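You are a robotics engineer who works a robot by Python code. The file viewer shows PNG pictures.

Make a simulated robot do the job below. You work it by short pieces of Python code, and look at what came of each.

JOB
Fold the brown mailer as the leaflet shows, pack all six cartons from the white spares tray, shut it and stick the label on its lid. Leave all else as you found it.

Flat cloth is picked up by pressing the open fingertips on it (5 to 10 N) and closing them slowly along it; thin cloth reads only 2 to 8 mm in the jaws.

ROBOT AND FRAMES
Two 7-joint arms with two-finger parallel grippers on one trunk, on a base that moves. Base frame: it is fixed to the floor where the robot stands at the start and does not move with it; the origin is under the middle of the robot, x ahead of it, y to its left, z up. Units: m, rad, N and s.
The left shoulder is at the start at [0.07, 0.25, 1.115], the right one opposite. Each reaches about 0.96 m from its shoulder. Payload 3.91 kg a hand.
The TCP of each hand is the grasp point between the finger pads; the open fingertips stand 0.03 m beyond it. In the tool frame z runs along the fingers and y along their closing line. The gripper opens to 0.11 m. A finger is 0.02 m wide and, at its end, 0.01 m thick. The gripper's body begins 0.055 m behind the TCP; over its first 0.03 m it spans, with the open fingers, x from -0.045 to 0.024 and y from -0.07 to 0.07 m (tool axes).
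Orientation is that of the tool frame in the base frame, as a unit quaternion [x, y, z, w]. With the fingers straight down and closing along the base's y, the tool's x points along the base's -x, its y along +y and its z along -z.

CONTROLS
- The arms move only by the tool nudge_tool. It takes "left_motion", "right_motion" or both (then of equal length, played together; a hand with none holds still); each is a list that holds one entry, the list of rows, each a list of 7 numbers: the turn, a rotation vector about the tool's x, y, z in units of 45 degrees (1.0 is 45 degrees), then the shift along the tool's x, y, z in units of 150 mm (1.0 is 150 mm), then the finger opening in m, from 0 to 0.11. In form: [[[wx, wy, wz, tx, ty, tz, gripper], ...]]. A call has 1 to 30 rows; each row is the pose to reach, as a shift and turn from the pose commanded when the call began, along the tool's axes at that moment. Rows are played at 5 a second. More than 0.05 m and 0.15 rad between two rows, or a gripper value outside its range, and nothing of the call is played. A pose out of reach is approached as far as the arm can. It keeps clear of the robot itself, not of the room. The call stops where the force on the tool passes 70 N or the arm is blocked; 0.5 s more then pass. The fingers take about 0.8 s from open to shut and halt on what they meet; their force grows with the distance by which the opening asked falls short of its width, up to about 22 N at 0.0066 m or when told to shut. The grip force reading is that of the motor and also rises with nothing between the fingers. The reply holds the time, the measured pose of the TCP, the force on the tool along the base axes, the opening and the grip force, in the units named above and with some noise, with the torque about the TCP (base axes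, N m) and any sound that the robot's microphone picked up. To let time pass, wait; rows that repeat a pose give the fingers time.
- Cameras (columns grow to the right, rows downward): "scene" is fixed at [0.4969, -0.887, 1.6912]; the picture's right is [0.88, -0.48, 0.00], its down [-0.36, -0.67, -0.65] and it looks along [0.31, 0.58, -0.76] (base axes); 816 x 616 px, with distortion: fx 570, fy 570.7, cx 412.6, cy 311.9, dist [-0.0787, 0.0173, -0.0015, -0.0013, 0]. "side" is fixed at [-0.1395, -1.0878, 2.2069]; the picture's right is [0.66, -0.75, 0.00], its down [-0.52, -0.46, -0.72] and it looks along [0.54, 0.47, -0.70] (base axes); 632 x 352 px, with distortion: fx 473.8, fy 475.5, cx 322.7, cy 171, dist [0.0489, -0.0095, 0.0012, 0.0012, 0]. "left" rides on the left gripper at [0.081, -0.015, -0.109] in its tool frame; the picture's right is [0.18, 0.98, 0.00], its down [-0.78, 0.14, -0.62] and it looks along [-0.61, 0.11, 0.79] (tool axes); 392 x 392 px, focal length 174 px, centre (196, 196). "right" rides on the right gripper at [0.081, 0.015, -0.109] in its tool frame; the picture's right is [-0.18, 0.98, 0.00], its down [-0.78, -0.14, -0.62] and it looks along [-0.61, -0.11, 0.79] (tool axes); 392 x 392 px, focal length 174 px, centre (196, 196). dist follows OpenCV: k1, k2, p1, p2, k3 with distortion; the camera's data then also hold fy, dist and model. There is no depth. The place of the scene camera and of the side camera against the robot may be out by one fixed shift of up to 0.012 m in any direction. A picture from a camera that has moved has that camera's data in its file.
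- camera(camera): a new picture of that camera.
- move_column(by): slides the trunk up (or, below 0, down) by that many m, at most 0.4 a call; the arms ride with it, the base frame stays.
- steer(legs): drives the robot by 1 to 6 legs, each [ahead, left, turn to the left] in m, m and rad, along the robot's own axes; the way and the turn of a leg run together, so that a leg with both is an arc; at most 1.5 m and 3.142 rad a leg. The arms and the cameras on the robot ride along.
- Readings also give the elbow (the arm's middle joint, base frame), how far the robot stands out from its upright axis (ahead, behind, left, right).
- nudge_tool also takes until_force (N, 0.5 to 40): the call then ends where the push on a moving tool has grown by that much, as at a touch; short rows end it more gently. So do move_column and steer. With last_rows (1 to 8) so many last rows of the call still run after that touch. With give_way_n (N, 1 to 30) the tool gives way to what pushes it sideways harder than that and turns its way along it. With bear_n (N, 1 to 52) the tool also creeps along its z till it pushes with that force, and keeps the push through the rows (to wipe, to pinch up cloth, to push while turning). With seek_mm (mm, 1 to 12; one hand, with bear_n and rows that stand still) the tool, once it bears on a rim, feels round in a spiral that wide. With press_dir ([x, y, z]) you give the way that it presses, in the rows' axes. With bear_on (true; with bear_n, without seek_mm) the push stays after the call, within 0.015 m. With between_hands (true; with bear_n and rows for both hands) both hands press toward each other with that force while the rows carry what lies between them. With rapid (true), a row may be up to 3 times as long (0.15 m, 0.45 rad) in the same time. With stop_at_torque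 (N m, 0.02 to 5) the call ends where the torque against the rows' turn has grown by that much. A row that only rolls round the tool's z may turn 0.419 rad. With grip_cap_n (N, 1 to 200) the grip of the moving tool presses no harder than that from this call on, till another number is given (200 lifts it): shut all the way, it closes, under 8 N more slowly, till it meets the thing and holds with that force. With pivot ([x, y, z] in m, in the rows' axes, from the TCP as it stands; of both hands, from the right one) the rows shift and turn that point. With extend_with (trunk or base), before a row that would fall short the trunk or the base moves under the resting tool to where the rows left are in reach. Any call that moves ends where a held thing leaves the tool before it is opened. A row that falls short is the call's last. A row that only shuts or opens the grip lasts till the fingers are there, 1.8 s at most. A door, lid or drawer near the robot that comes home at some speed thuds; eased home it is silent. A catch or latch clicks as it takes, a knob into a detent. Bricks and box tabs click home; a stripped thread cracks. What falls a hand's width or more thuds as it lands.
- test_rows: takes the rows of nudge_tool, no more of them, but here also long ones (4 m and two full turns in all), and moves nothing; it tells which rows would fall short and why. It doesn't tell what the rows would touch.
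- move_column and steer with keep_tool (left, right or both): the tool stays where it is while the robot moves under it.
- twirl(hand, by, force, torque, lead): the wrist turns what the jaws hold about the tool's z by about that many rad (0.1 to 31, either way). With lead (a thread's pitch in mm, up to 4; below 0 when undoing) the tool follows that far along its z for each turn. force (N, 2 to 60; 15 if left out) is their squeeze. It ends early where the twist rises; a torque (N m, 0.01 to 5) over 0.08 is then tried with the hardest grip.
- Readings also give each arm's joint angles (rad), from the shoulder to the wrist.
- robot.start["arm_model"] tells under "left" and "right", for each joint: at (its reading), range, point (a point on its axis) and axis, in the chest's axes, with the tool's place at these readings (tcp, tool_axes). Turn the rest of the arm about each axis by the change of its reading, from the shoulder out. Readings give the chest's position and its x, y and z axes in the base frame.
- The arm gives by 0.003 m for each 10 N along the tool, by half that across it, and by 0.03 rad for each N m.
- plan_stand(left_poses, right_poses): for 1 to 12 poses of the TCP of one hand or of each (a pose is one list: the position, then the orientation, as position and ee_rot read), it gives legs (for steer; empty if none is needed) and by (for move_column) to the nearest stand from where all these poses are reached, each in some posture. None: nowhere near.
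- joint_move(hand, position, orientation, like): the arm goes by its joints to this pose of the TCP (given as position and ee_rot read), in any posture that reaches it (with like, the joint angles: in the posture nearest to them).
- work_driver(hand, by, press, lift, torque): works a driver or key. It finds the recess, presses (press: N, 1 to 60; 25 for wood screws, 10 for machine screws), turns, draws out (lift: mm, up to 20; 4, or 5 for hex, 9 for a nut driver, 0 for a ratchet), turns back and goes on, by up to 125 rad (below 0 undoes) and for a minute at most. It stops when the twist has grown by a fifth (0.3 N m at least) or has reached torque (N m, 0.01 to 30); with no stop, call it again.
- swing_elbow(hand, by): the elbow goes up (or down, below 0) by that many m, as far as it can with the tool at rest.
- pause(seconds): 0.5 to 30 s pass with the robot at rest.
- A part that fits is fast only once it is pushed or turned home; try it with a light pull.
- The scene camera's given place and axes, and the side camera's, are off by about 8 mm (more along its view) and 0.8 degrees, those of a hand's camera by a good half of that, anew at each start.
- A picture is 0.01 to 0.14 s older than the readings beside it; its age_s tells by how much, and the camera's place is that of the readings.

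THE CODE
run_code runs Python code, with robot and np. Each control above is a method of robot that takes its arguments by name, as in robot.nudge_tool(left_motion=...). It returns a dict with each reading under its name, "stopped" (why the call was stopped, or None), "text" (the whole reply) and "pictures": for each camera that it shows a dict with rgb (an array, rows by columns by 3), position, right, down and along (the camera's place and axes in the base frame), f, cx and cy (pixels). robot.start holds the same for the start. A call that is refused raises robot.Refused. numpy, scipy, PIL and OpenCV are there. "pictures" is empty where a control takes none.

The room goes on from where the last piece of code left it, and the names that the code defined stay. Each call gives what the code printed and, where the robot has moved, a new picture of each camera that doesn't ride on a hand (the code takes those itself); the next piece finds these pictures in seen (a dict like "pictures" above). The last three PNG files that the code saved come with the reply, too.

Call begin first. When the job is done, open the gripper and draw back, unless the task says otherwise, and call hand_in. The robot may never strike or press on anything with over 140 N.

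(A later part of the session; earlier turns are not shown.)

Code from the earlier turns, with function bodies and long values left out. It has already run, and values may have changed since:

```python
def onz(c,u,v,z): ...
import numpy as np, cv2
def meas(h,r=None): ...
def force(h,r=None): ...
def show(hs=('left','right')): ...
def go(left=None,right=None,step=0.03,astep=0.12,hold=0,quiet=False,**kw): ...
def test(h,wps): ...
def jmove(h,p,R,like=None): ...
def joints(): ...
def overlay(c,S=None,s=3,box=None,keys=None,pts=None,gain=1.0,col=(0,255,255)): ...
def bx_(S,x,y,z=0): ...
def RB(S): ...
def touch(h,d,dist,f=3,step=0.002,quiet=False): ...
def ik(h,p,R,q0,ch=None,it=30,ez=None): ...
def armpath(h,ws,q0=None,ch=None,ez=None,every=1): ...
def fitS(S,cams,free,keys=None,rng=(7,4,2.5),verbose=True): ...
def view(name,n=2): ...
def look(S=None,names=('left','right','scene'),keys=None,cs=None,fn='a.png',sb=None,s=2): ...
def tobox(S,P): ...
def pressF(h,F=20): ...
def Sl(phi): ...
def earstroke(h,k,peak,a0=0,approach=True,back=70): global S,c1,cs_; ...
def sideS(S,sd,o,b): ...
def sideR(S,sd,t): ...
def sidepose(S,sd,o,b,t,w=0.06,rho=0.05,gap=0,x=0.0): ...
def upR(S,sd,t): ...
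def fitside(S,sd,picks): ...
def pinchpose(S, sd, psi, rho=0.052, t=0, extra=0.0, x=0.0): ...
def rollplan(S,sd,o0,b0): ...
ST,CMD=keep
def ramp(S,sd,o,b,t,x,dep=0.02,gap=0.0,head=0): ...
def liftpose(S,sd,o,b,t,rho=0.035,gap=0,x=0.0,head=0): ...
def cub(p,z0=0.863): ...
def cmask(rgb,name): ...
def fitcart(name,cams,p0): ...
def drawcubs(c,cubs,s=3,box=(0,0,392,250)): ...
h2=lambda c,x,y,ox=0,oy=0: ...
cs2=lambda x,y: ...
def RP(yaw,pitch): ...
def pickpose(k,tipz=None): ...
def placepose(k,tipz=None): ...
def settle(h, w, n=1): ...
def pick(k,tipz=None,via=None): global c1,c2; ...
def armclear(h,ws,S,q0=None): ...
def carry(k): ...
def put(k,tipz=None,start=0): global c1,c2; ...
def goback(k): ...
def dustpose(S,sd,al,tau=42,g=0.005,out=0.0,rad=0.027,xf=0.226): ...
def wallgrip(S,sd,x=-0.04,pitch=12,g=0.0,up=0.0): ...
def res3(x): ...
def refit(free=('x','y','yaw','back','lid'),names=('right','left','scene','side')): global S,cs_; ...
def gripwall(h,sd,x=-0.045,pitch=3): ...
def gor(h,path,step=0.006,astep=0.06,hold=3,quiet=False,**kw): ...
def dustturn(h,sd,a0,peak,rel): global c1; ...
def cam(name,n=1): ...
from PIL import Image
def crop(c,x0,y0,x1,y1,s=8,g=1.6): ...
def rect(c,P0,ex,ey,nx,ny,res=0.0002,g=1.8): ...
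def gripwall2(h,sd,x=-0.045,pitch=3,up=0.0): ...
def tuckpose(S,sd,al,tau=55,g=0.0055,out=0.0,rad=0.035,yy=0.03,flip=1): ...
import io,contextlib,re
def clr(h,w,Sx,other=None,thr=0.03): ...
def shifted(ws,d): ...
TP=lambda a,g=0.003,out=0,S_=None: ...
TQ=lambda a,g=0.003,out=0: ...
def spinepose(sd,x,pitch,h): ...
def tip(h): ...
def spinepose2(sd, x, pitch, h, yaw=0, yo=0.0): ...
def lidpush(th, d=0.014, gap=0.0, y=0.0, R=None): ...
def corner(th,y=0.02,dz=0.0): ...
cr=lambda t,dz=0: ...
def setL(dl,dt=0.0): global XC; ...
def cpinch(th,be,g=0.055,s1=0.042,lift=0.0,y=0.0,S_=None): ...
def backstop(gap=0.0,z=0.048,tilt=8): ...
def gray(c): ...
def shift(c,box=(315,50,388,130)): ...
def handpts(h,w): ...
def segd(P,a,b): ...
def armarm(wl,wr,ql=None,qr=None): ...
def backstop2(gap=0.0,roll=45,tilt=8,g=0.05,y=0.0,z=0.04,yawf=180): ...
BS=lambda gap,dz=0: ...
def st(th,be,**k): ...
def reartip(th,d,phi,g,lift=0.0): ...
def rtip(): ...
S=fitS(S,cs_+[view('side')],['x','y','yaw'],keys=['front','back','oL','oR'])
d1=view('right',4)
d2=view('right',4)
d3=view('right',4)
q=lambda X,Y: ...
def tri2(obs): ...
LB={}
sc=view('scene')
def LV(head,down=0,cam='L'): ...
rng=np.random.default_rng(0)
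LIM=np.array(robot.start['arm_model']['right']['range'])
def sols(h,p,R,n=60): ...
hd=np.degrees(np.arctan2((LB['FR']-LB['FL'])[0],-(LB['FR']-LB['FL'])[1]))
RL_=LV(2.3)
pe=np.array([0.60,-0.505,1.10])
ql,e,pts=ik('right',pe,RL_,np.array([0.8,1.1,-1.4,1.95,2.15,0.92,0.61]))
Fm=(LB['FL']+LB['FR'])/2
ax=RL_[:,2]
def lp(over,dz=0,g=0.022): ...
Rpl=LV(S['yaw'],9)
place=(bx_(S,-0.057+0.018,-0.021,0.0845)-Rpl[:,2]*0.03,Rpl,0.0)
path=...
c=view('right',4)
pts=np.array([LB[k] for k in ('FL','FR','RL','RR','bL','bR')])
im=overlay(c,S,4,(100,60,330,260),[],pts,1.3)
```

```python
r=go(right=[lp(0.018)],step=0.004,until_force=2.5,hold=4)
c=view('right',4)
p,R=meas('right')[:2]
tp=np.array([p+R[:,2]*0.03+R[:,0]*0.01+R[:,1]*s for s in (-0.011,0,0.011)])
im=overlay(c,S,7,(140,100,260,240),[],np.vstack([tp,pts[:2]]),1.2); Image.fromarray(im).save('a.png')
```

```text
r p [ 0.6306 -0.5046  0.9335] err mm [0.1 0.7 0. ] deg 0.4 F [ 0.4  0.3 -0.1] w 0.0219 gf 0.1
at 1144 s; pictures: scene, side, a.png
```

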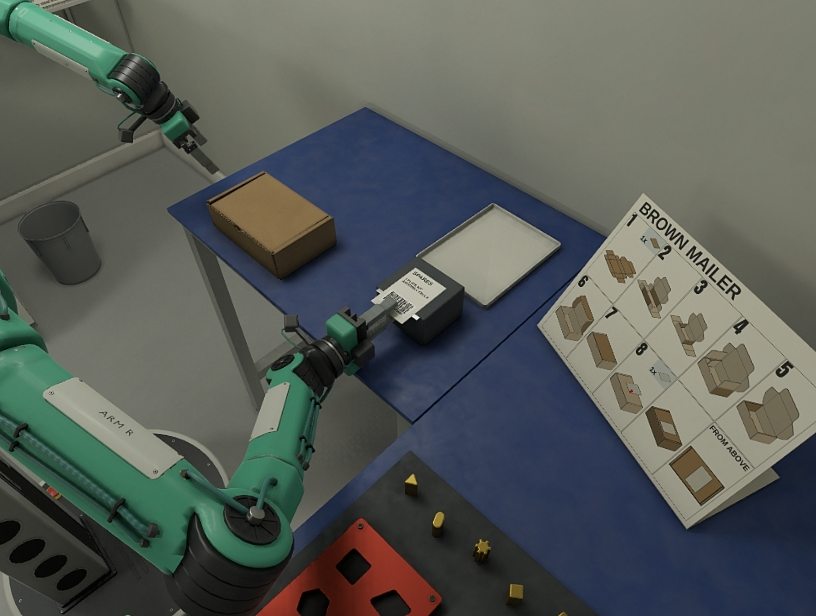

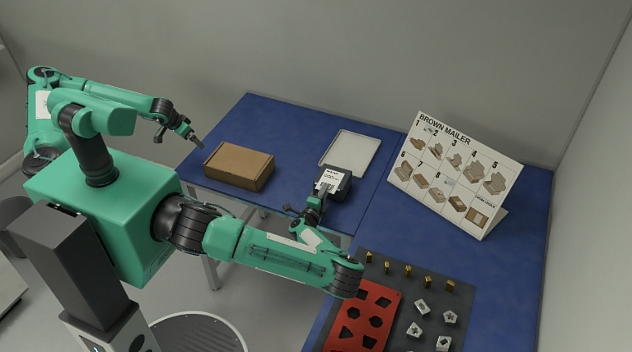

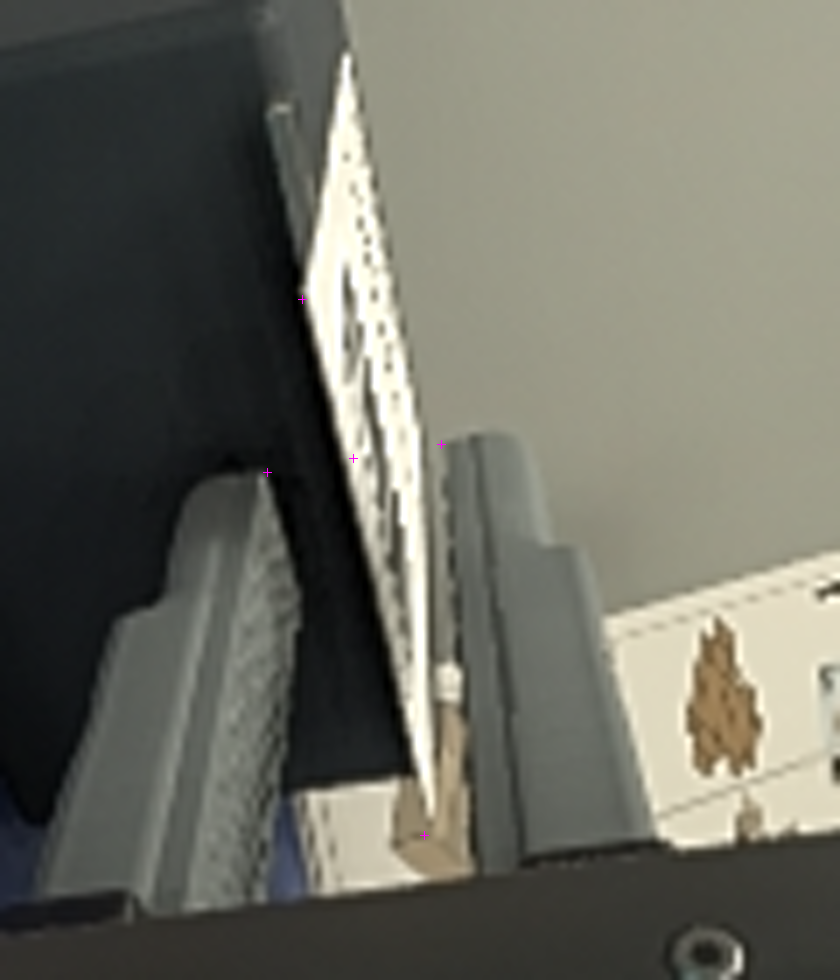

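```python
go(right=[(None,None,0.008)],hold=3,quiet=True)
go(right=[(None,None,0.0)],hold=6)
c0=view('right',2)
p0=CMD['right'][0].copy()
r=go(right=[(p0-ax*0.012+[0,0,0.008],)],step=0.002,until_force=8,hold=3)
c1=view('right',2)
Image.fromarray(np.hstack([np.array(crop(c,130,60,270,240,5,1.2)) for c in (c0,c1)])).save('a.png')
```

```text
r p [ 0.6312 -0.5048  0.9352] err mm [0.6 0.5 1.7] deg 0.3 F [0.7 0.7 2.3] w 0.0000 gf 20.7
r p [ 0.6174 -0.5048  0.9409] err mm [-1.2  1.  -0.6] deg 0.3 F [0.1 0.2 0. ] w 0.0000 gf 20.9
at 1149 s; pictures: scene, side, a.png
```

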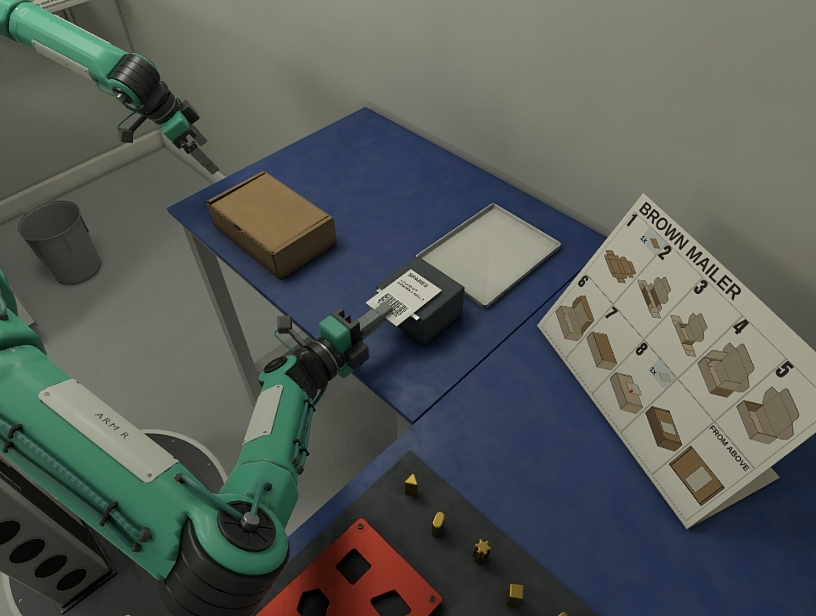

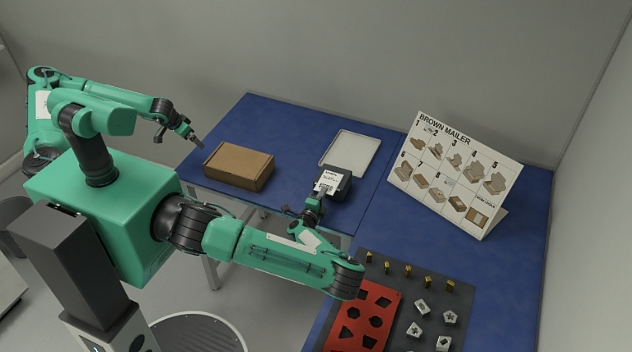

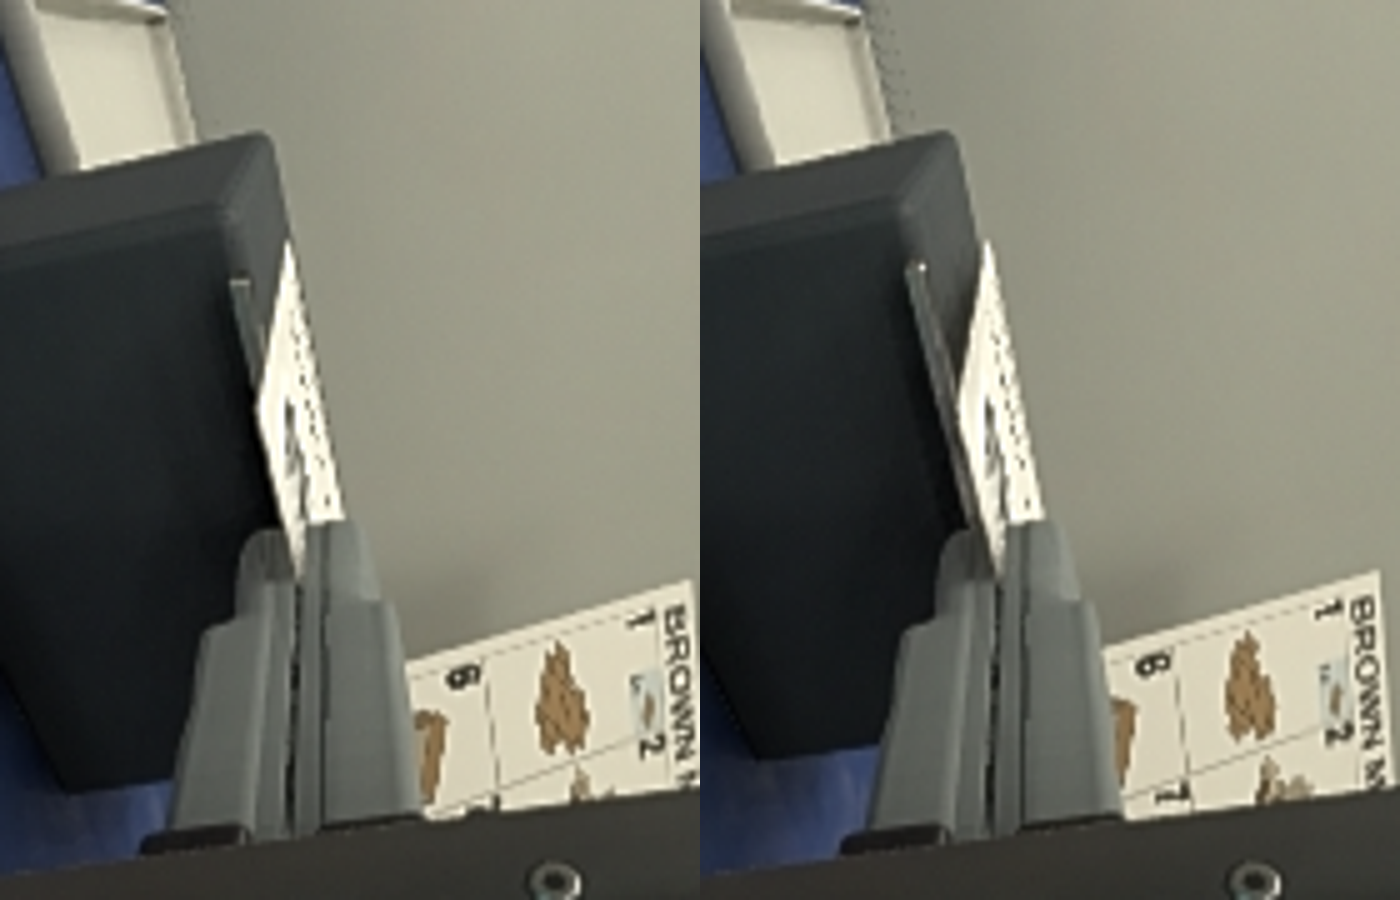

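```python
go(right=[lp(0.0,0.03,0.0),lp(-0.02,0.07,0.0)],step=0.012,hold=2,quiet=True)
wl=[(bx_(S,0.04,0.13,0.19),RB(S)@RP(0,5),0.11)]
go(left=wl,hold=3,quiet=True)
cs_=[view(n,3) for n in ('left','scene','side')]
S=fitS(S,cs_,['x','y','yaw'],keys=['front','back','oL','oR'])
def lplace(h,down,xf=-0.057,y=-0.021,back=0.0,g=0.0):
    # h: height of the label's mid-plane at the fingertips above the table; xf: box x of the label's front edge
    R=LV(S['yaw'],down)
    return (bx_(S,xf+0.018-back,y,h+back*np.tan(np.radians(down)))-R[:,2]*0.03,R,g)
path=[(np.array([0.60,-0.33,1.01]),RL_,0.0),lplace(0.15,3),lplace(0.115,6)]
print([tuple(map(float,armarm(CMD['left'],w))) for w in path])
gor('right',path,step=0.012,hold=3); joints()
cs_=[view(n,3) for n in ('left','right','scene')]
look(S,cs=cs_,keys=['front','back','oL','oR','lid'])
```

```text
fit n=98 med=0.24 x=0.6616 y=-0.1225 yaw=1.6(0.3)
[(0.298, 0.315, 0.223), (0.189, 0.19, 0.101), (0.217, 0.201, 0.114)]
r p [ 0.5936 -0.145   0.9795] err mm [0.2 0.5 1.4] deg 0.4 F [-0.2  0.4 -0.4] w 0.0000 gf 20.7
l q [1.782, 0.527, -1.897, 1.595, -1.473, 1.311, -2.063] elbow [0.469 0.302 1.319]
r q [0.747, 0.396, -1.466, 2.025, 2.466, 1.52, -0.119] elbow [ 0.374 -0.515  0.973]
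chest [ 0.053 -0.128  1.249] base [ 0.049 -0.13 ] head -0.3
at 1162 s; pictures: scene, side, a.png
```

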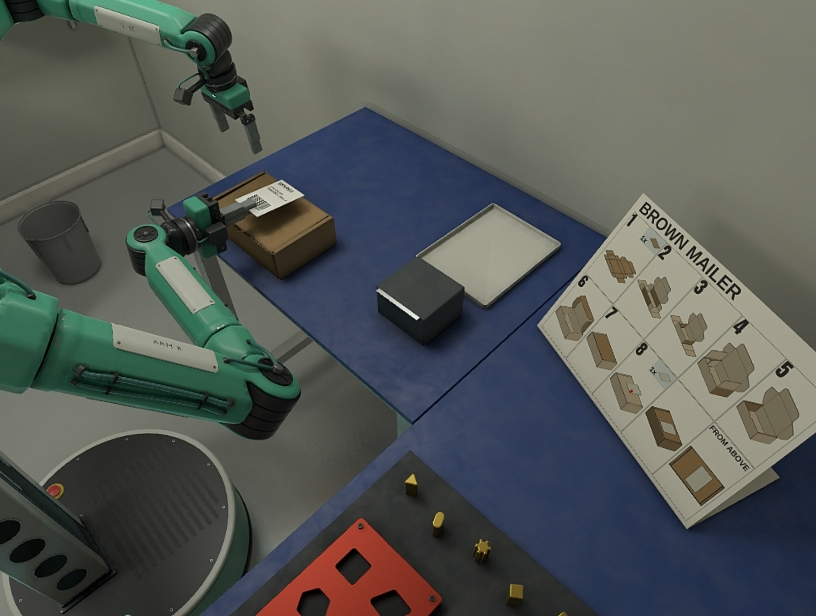

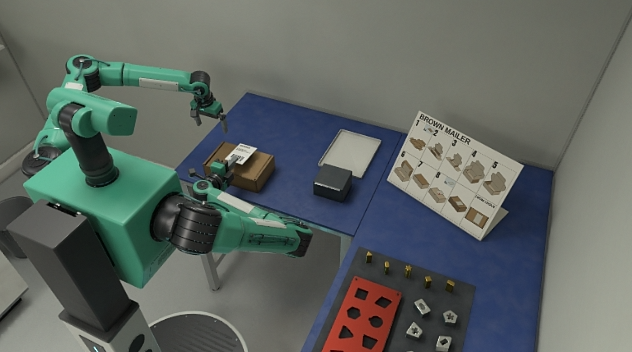

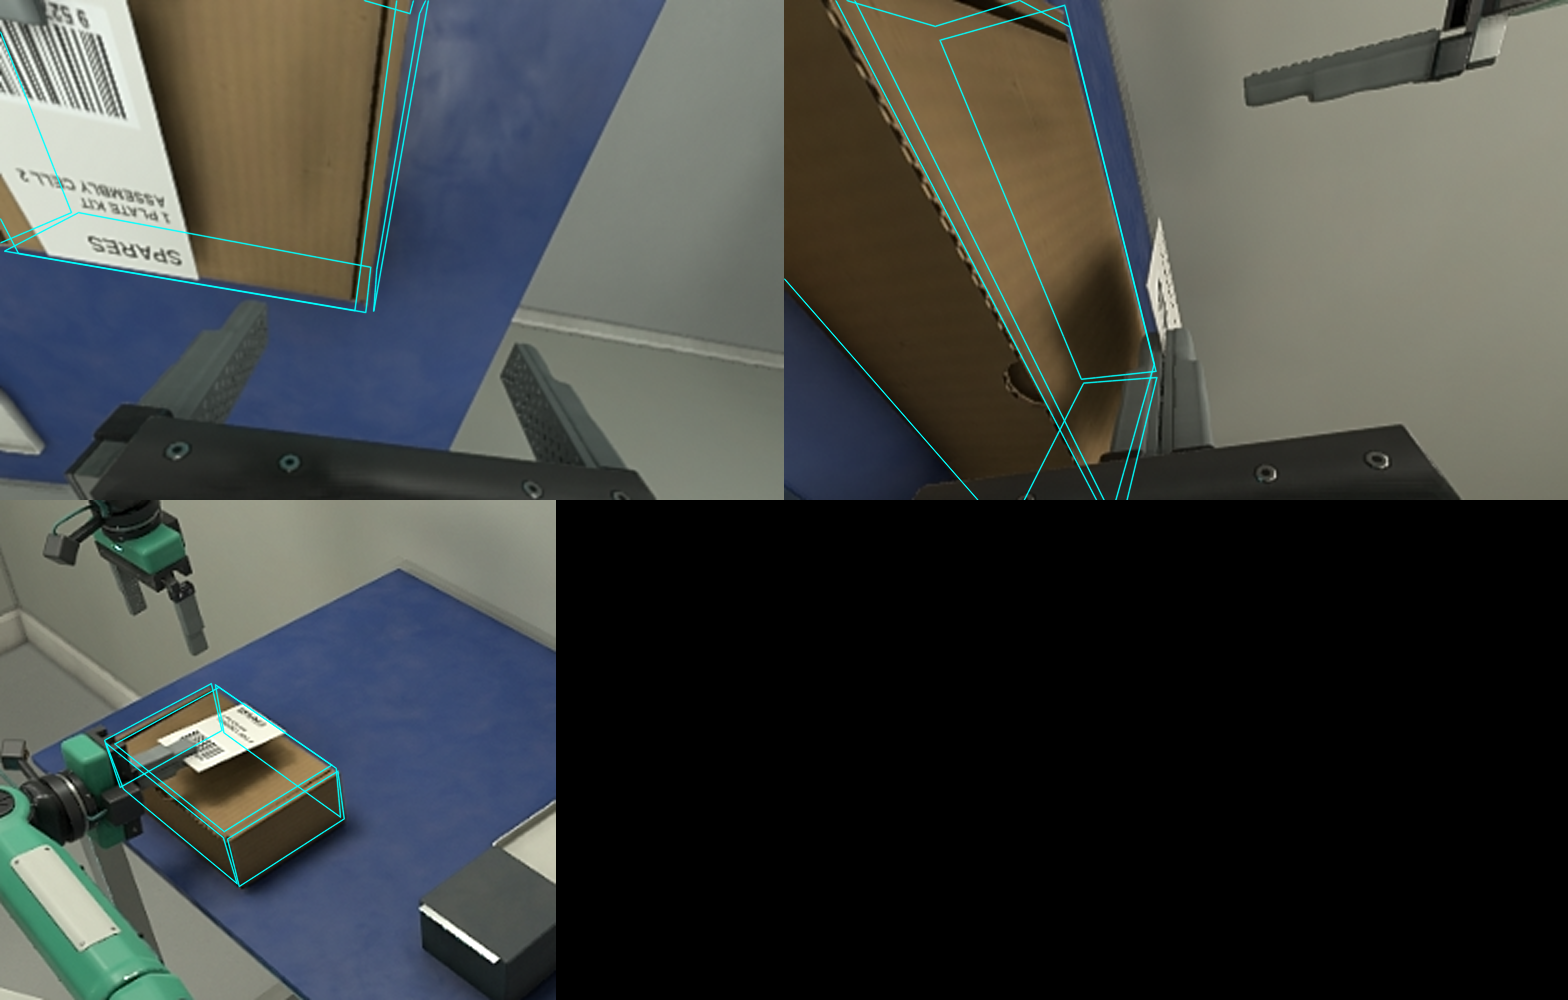

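```python
S.update(x=0.6575,y=-0.128,yaw=1.7)
gor('right',[lplace(0.10,7)],step=0.006,hold=2,quiet=True)
wl=[(bx_(S,0.035,0.0,0.20),RB(S)@RP(0,5),0.11)]
print([tuple(map(float,armarm(w,CMD['right']))) for w in wl])
go(left=wl,hold=4)
cl=view('left',4)
p,R=meas('right')[:2]
def labc(p,R): 
    tip=p+R[:,2]*0.03
    return np.array([tip+R[:,2]*a+R[:,0]*b for a,b in ((-0.018,0.038),(-0.018,-0.038),(0.096,-0.038),(0.096,0.038))])
im=overlay(cl,S,4,(30,0,360,230),['front','oL','oR','lid'],labc(p,R),1.2); Image.fromarray(im).save('a.png')
```

```text
[(0.205, 0.191, 0.069)]
l p [ 0.6927 -0.1259  1.0584] err mm [ 0.2  1.  -1.6] deg 0.2 F [ 0.1 -0.1 -0.2] w 0.1094 gf 0.1
at 1166 s; pictures: scene, side, a.png
```

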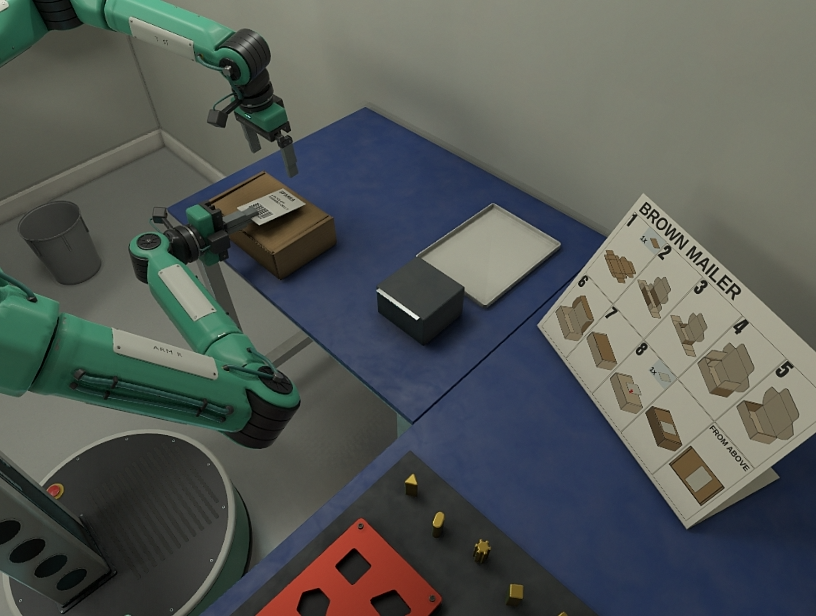

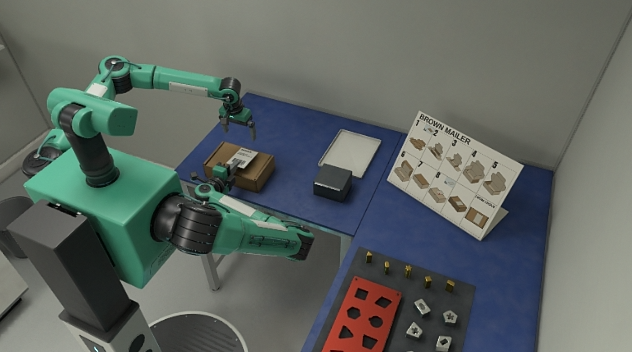

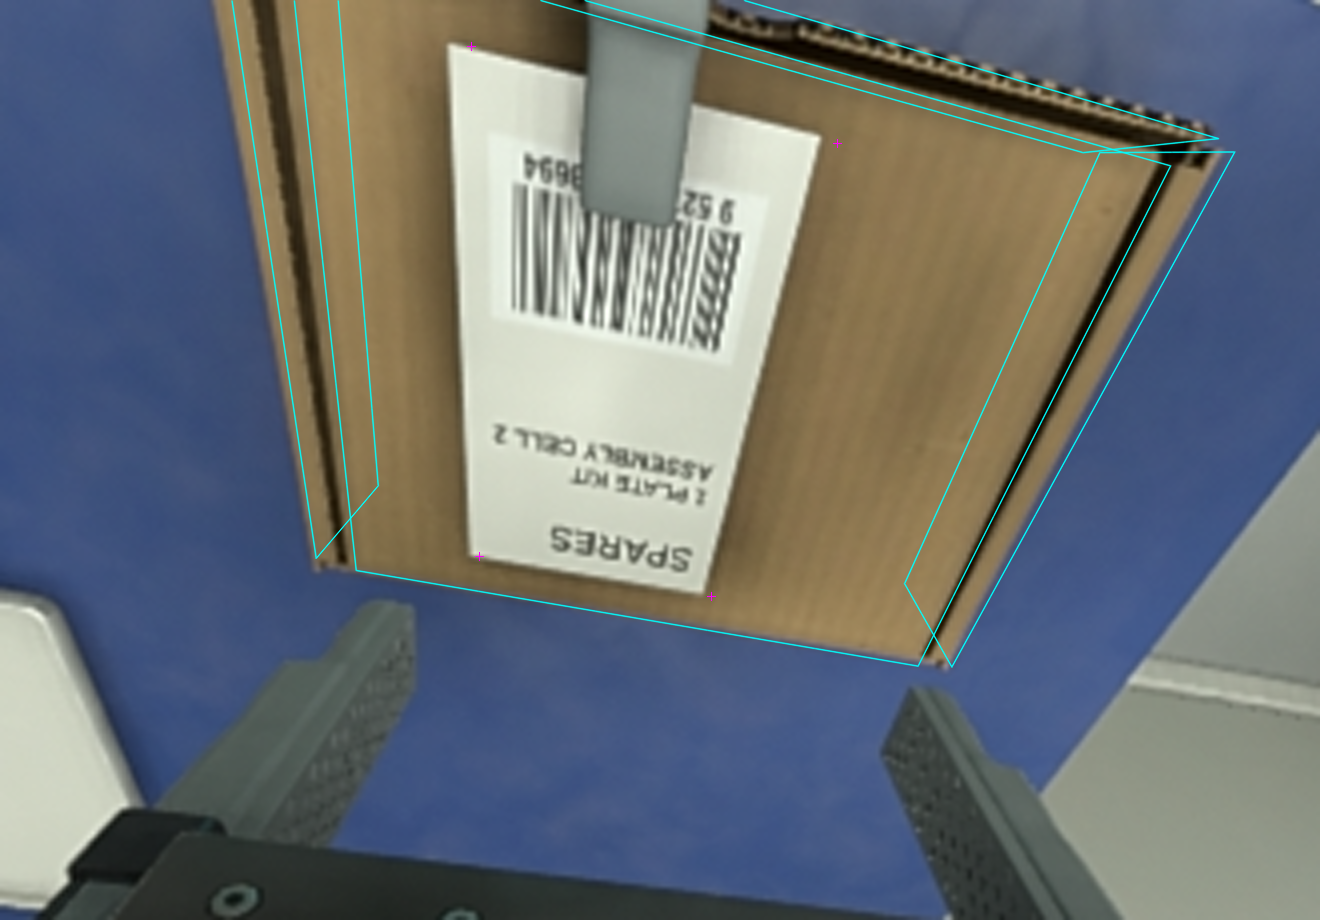

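```python
q4=lambda X,Y:(30+(X+0.5)/4-0.5,(Y+0.5)/4-0.5)
def b_at(c,px,z): return np.round(tobox(S,np.array(onz(c,px[0],px[1],z)).reshape(-1)[:3]),4)
Lz=labc(p,R)[:,2]
for nm,px,z in (('FL',(822,136),Lz[0]),('FR',(448,43),Lz[1]),('RR',(469,556),Lz[2]),('RL',(705,594),Lz[3]),('lid FL',(1157,152),0.9305),('lid front',(710,45),0.9305),('lid RL',(922,661),0.933),('lid RR',(346,567),0.933),('lid right',(272,0),0.931)):
    print(nm,b_at(cl,q4(*px),z))
```

```text
FL [-0.0576  0.0122  0.1017]
FR [-0.0565 -0.0646  0.1017]
RR [ 0.0563 -0.0633  0.0875]
RL [0.0551 0.0136 0.0875]
lid FL [-0.0718  0.099   0.0705]
lid front [-0.0687 -0.013   0.0705]
lid RL [0.0735 0.1035 0.073 ]
lid RR [ 0.0753 -0.1079  0.073 ]
lid right [-0.0571 -0.1095  0.071 ]
at 1166 s; pictures: none, as the robot has not moved
```

```python
XF=-0.0555; YL=-0.0205
go(left=[(bx_(S,0.049,-0.023,0.145),RB(S)@RP(0,0),0.0)],hold=4,quiet=True)
gor('right',[lplace(0.092,7,XF,YL)],step=0.003,hold=3)
e=meas('right')[0]-CMD['right'][0]
LP=lambda h,back=0.0,g=0.0: (lplace(h,7,XF,YL,back,g)[0]-e*np.array([1,1,0]),lplace(h,7)[1],g)
r=go(right=[LP(0.0852)],step=0.001,until_force=1.5,hold=4)
p,R=meas('right')[:2]; print(np.round([tobox(S,x) for x in labc(p,R)],4))
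c0=view('right',3); c1=view('left',3)
Image.fromarray(np.hstack([np.array(crop(c0,110,60,270,240,5,1.2)),np.array(crop(c1,100,20,300,200,5,1.1))])).save('a.png')
```

```text
r p [ 0.5916 -0.1498  0.9556] err mm [ 0.7  0.7 -0.1] deg 0.2 F [-0.   0.  -0.1] w 0.0000 gf 20.9
r p [ 0.591  -0.1511  0.9491] err mm [0.9 0.1 0.2] deg 0.3 F [-0.3  0.2  0.3] w 0.0000 gf 21.3
[[-0.0554  0.0169  0.0877]
 [-0.055  -0.0591  0.0876]
 [ 0.0581 -0.0585  0.0734]
 [ 0.0577  0.0175  0.0735]]
at 1171 s; pictures: scene, side, a.png
```

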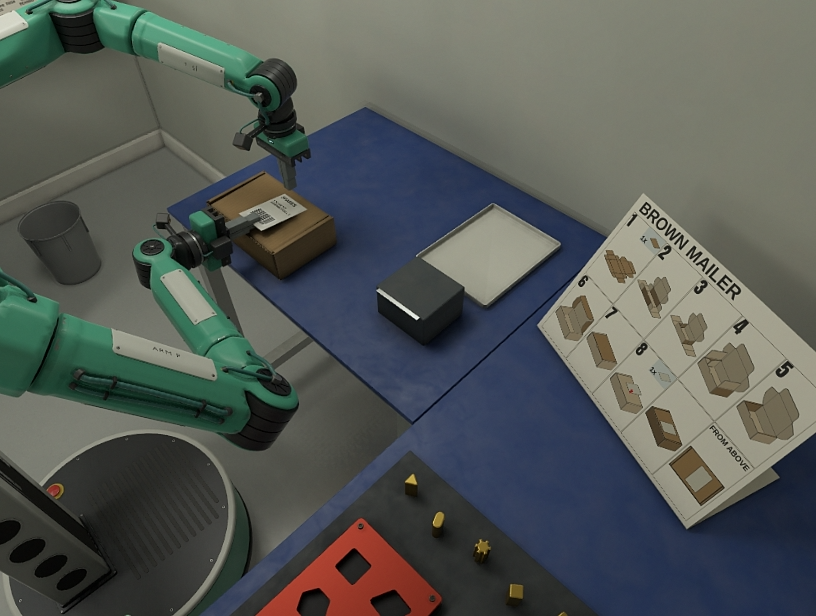

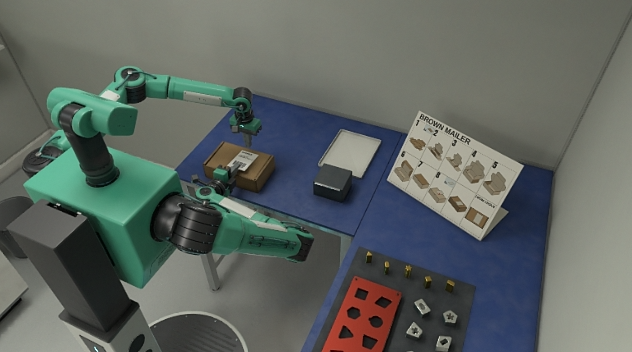

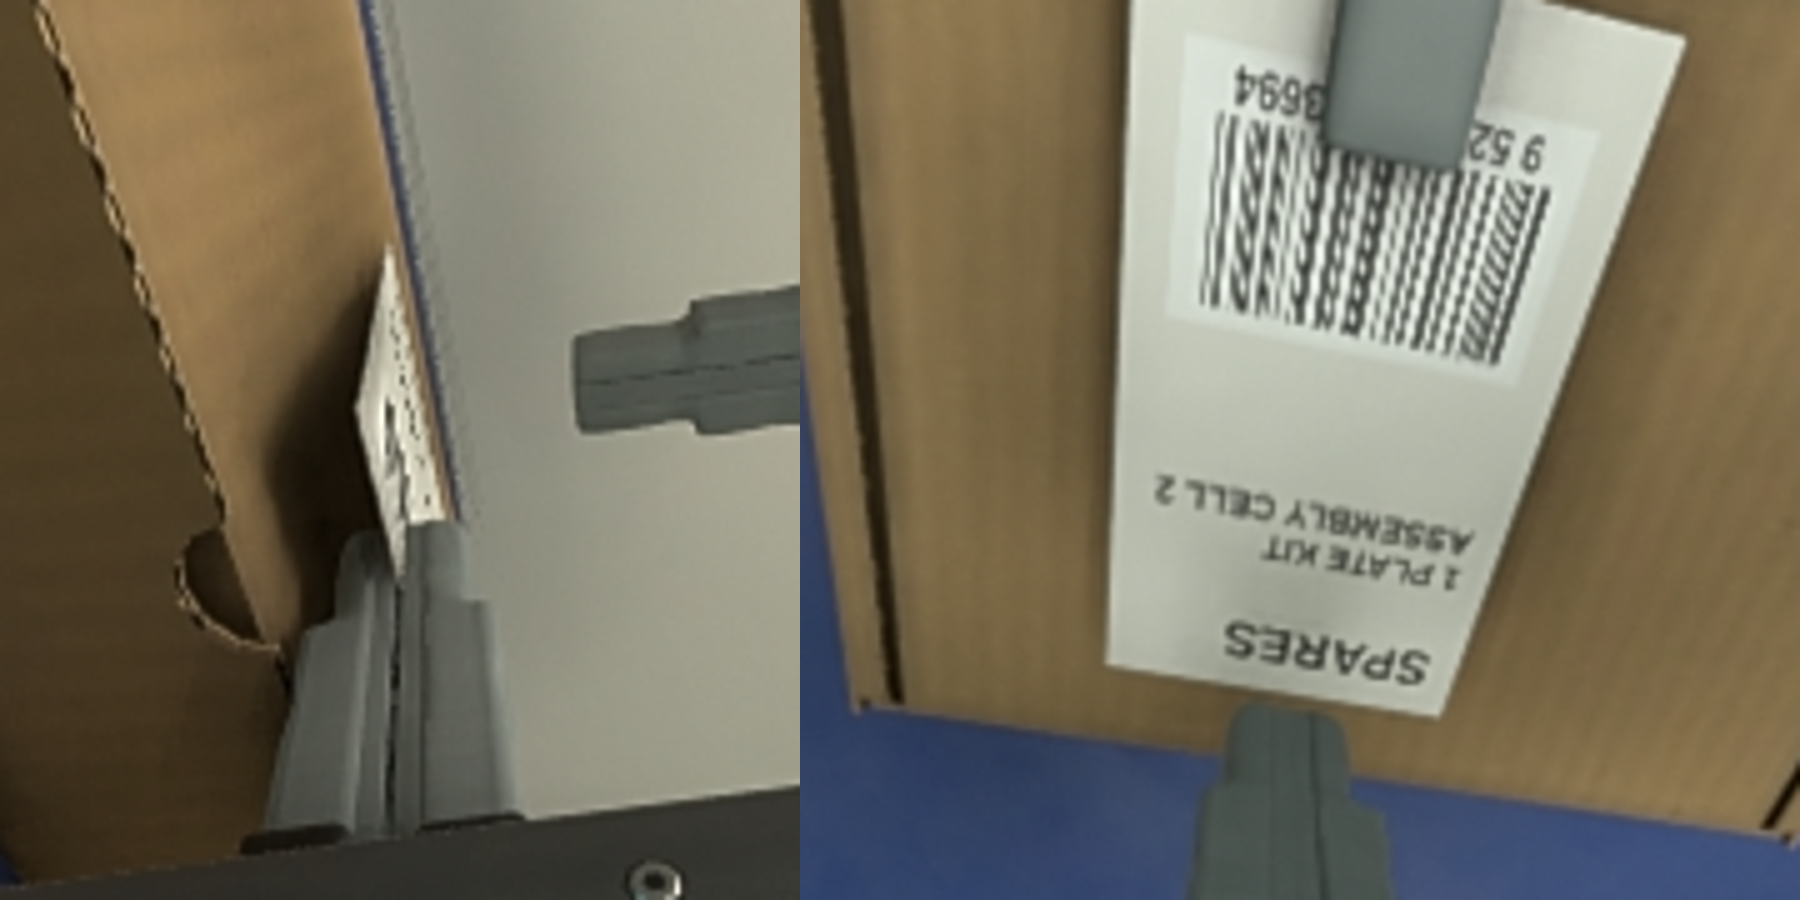

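```python
go(left=[(bx_(S,0.047,-0.0215,0.117),None,0.0)],step=0.008,hold=3,quiet=True)
touch('left',[0,0,-1],0.018,2.0,0.0015); print(tip('left'))
for i in range(4):
    f=force('left')[2]
    if f>3: break
    go(left=[(CMD['left'][0]+[0,0,-0.0012],)],step=0.001,hold=3,quiet=True)
show(); print(tip('left'))
c0=view('right',3); c1=view('left',3)
Image.fromarray(np.hstack([np.array(crop(c0,110,60,270,240,5,1.2)),np.array(crop(c1,100,20,300,200,5,1.1))])).save('a.png')
```

```text
STOPPED stopped in row 8 (left hand): the force on the tool changed by as much as was asked; the commanded pose now lies on the row's line, as far along as th
l p [ 0.7053 -0.1484  0.965 ] err mm [0. 0. 0.] deg 0.0 F [-0.1  0.1  1.3] w 0.0000 gf 17.3
[ 0.0473 -0.0217  0.075 ]
l p [ 0.7056 -0.1483  0.9648] err mm [0.2 0.1 2.2] deg 0.0 F [ 0.4 -0.   3.4] w 0.0000 gf 17.2
r p [ 0.591  -0.1511  0.9491] err mm [0.9 0.1 0.2] deg 0.2 F [-0.1 -0.2 -0.2] w 0.0000 gf 21.0
[ 0.0475 -0.0216  0.0748]
at 1177 s; pictures: scene, side, a.png
```

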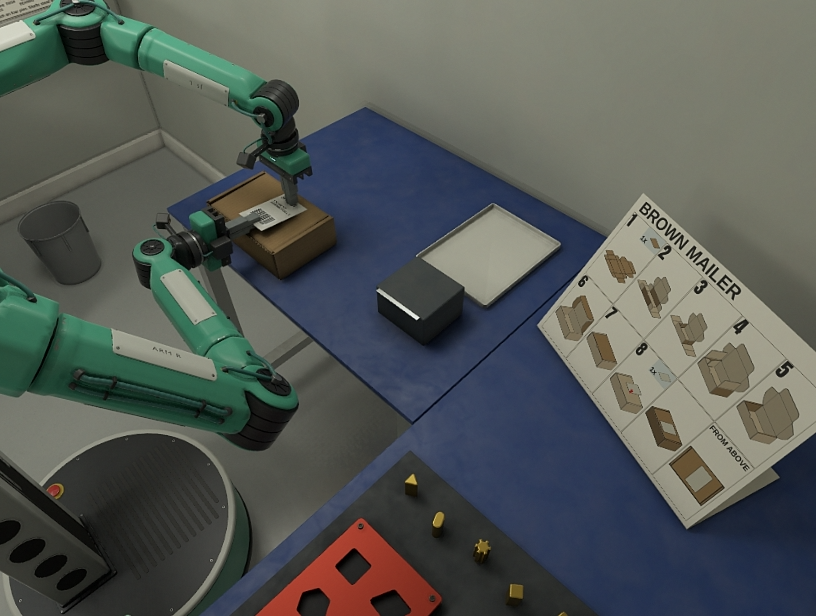

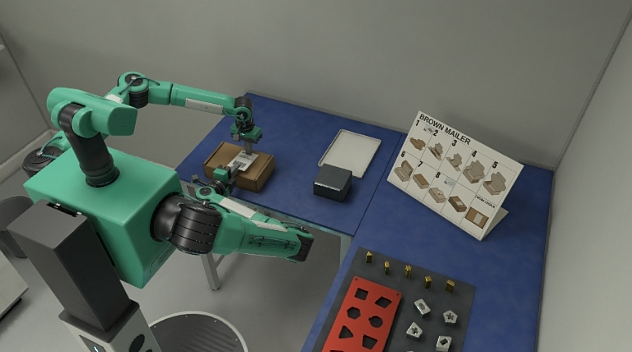

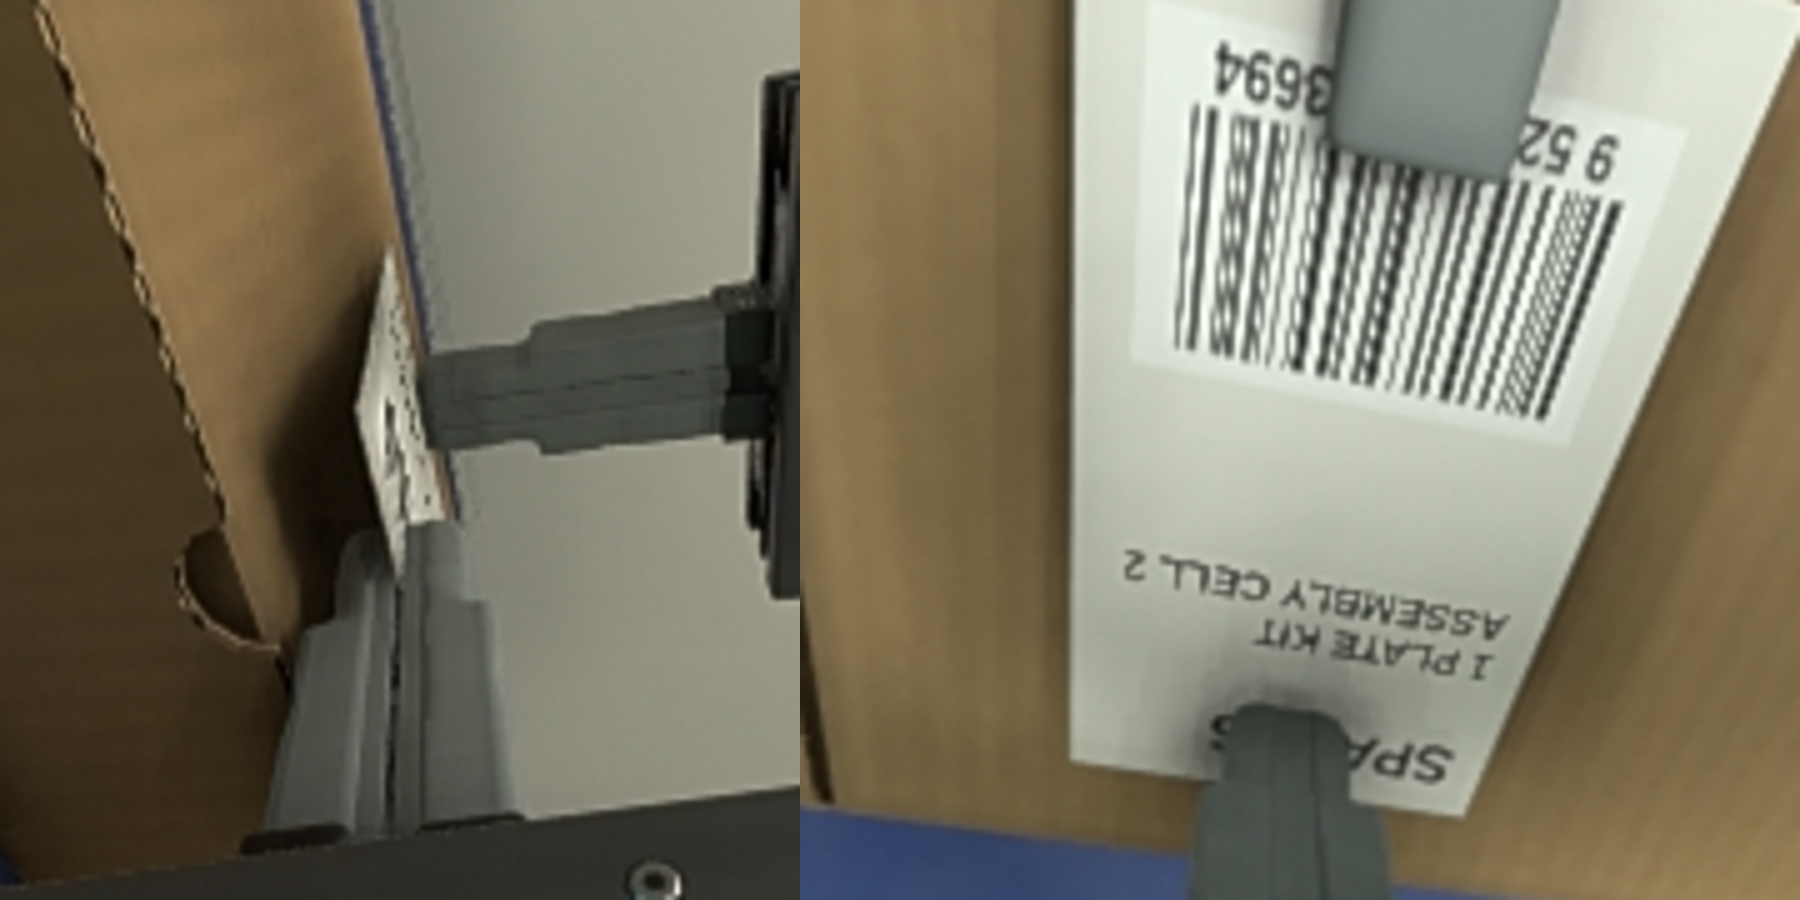

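```python
keepL=CMD['left']
go(right=[LP(0.0867,0,0.003),LP(0.0882,0,0.0065)],step=0.002,hold=4); show(['left'])
c0=view('right',2)
r=go(right=[LP(0.0882,0.012,0.0065)],step=0.0015,hold=2,until_force=4); show(['left'])
c1=view('right',2)
if not r['stopped']:
    r=go(right=[LP(0.0882,0.032,0.0065)],step=0.0015,hold=3,until_force=4); show(['left'])
c2=view('right',2); c3=view('left',3)
Image.fromarray(np.vstack([np.hstack([np.array(crop(c,110,60,270,240,4,1.2)) for c in (c0,c1)]),np.hstack([np.array(crop(c2,110,60,270,240,4,1.2)),np.array(crop(c3,130,10,290,190,4,1.1))])])).save('a.png')
```

```text
r p [ 0.5907 -0.1523  0.9515] err mm [ 0.5 -1.1 -0.4] deg 0.4 F [-0.2  0.4 -0.4] w 0.0063 gf 0.4
l p [ 0.7056 -0.1483  0.9648] err mm [0.2 0.1 2.2] deg 0.1 F [-0.5 -0.2  4. ] w 0.0000 gf 17.5
r p [ 0.5803 -0.1528  0.9531] err mm [ 2.1 -1.3 -0.2] deg 0.3 F [ 0.3 -0.2 -0.6] w 0.0063 gf 0.2
l p [ 0.704  -0.1485  0.9662] err mm [-1.3 -0.1  3.6] deg 0.0 F [-0.3  0.3  4.3] w 0.0000 gf 17.1
r p [ 0.5585 -0.1537  0.9562] err mm [ 0.3 -1.6  0.4] deg 0.3 F [-0.4  0.1  0.2] w 0.0062 gf 0.0
l p [ 0.7047 -0.1488  0.9651] err mm [-0.7 -0.4  2.5] deg 0.0 F [-0.3  0.1  0. ] w 0.0000 gf 17.3
at 1184 s; pictures: scene, side, a.png
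```

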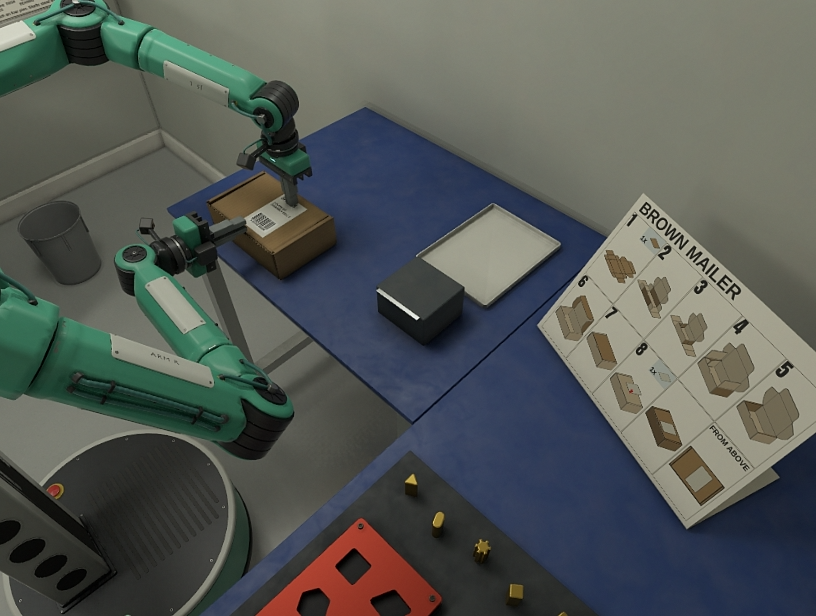

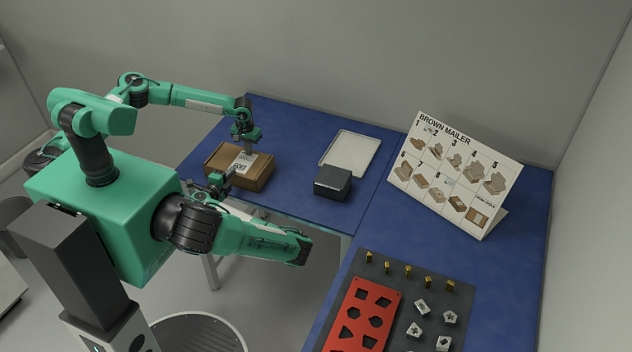

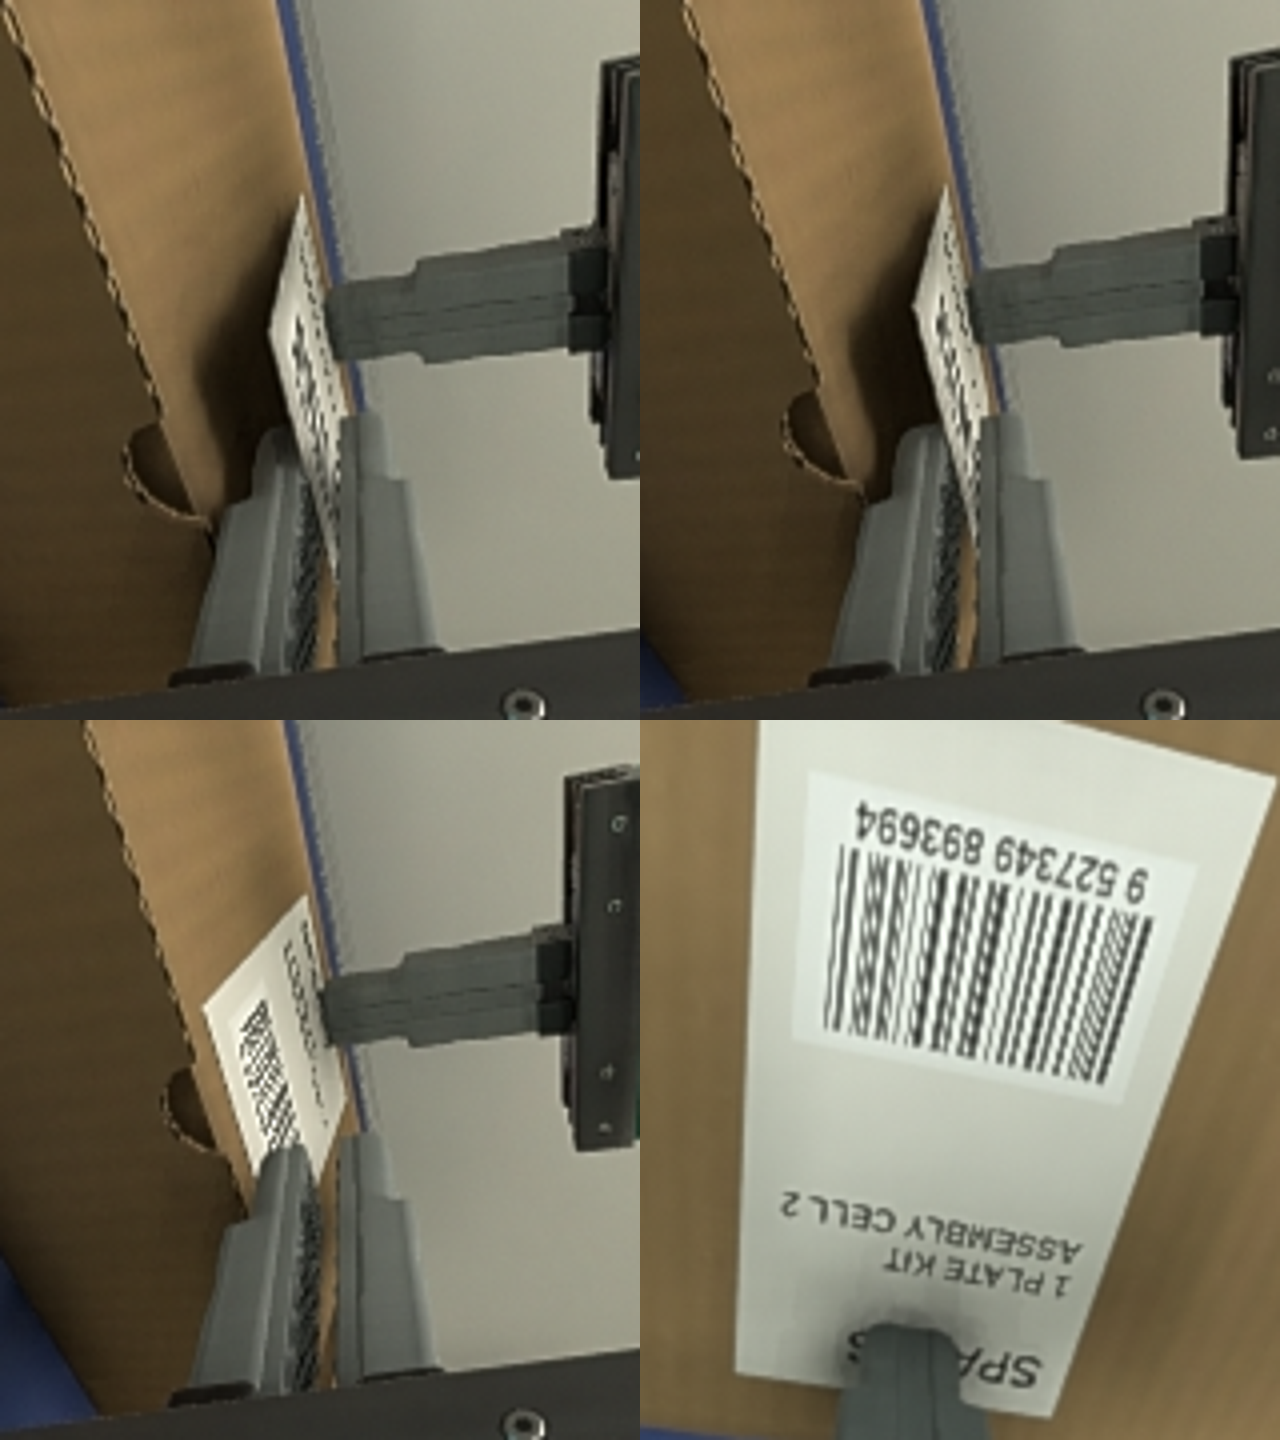

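```python
go(right=[(CMD['right'][0]+[-0.03,-0.02,0.0],None,0.03)],step=0.01,hold=1,quiet=True)
def presson(x,y,F=14):
    go(left=[(bx_(S,x,y,0.111),None,0.0)],step=0.008,hold=2,quiet=True)
    with contextlib.redirect_stdout(io.StringIO()) as b:
        pressF('left',F)
        go(left=[(CMD['left'][0],)],hold=5,quiet=True)
    t=b.getvalue(); f=force('left')
    print((x,y),tip('left'),np.round(f,1),[l for l in t.splitlines() if 'heard' in l])
    go(left=[(np.r_[CMD['left'][0][:2],0.86+0.112],)],step=0.005,hold=0,quiet=True)
with contextlib.redirect_stdout(io.StringIO()): pressF('left',12)
print(tip('left'),force('left'))
go(left=[(np.r_[CMD['left'][0][:2],0.86+0.112],)],step=0.005,hold=0,quiet=True)
for x,y in ((0.001,-0.021),(-0.041,-0.021),(-0.041,0.003),(-0.041,-0.045),(0.001,-0.045),(0.043,-0.045),(0.043,0.003),(0.001,0.003)):
    presson(x,y)
go(left=[(bx_(S,0.035,0.0,0.20),RB(S)@RP(0,5),0.11)],hold=4,quiet=True)
cl2=view('left',4)
Image.fromarray(np.array(crop(cl2,30,0,360,230,4,1.2))).save('a.png')
```

```text
[ 0.049  -0.0208  0.073 ] [-1.1086  1.5728 11.84  ]
(0.001, -0.021) [-0.0008 -0.0219  0.0712] [ 0.2  0.7 14.2] []
(-0.041, -0.021) [-0.0423 -0.0206  0.0703] [-1.3  2.5 14.6] []
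(-0.041, 0.003) [-0.0406  0.0032  0.0694] [-1.4  2.5 12.9] []
(-0.041, -0.045) [-0.0404 -0.0473  0.0709] [-0.2  0.1 12.5] []
(0.001, -0.045) [ 0.0003 -0.0443  0.072 ] [-0.7 -0.7 14.1] []
(0.043, -0.045) [ 0.0436 -0.0444  0.0739] [-1.2  1.9 12. ] []
(0.043, 0.003) [0.0428 0.0029 0.0735] [-2.6  1.2 12.1] []
(0.001, 0.003) [-0.0005  0.0037  0.0722] [-2.2  1.1 12.4] []
at 1254 s; pictures: scene, side, a.png
```

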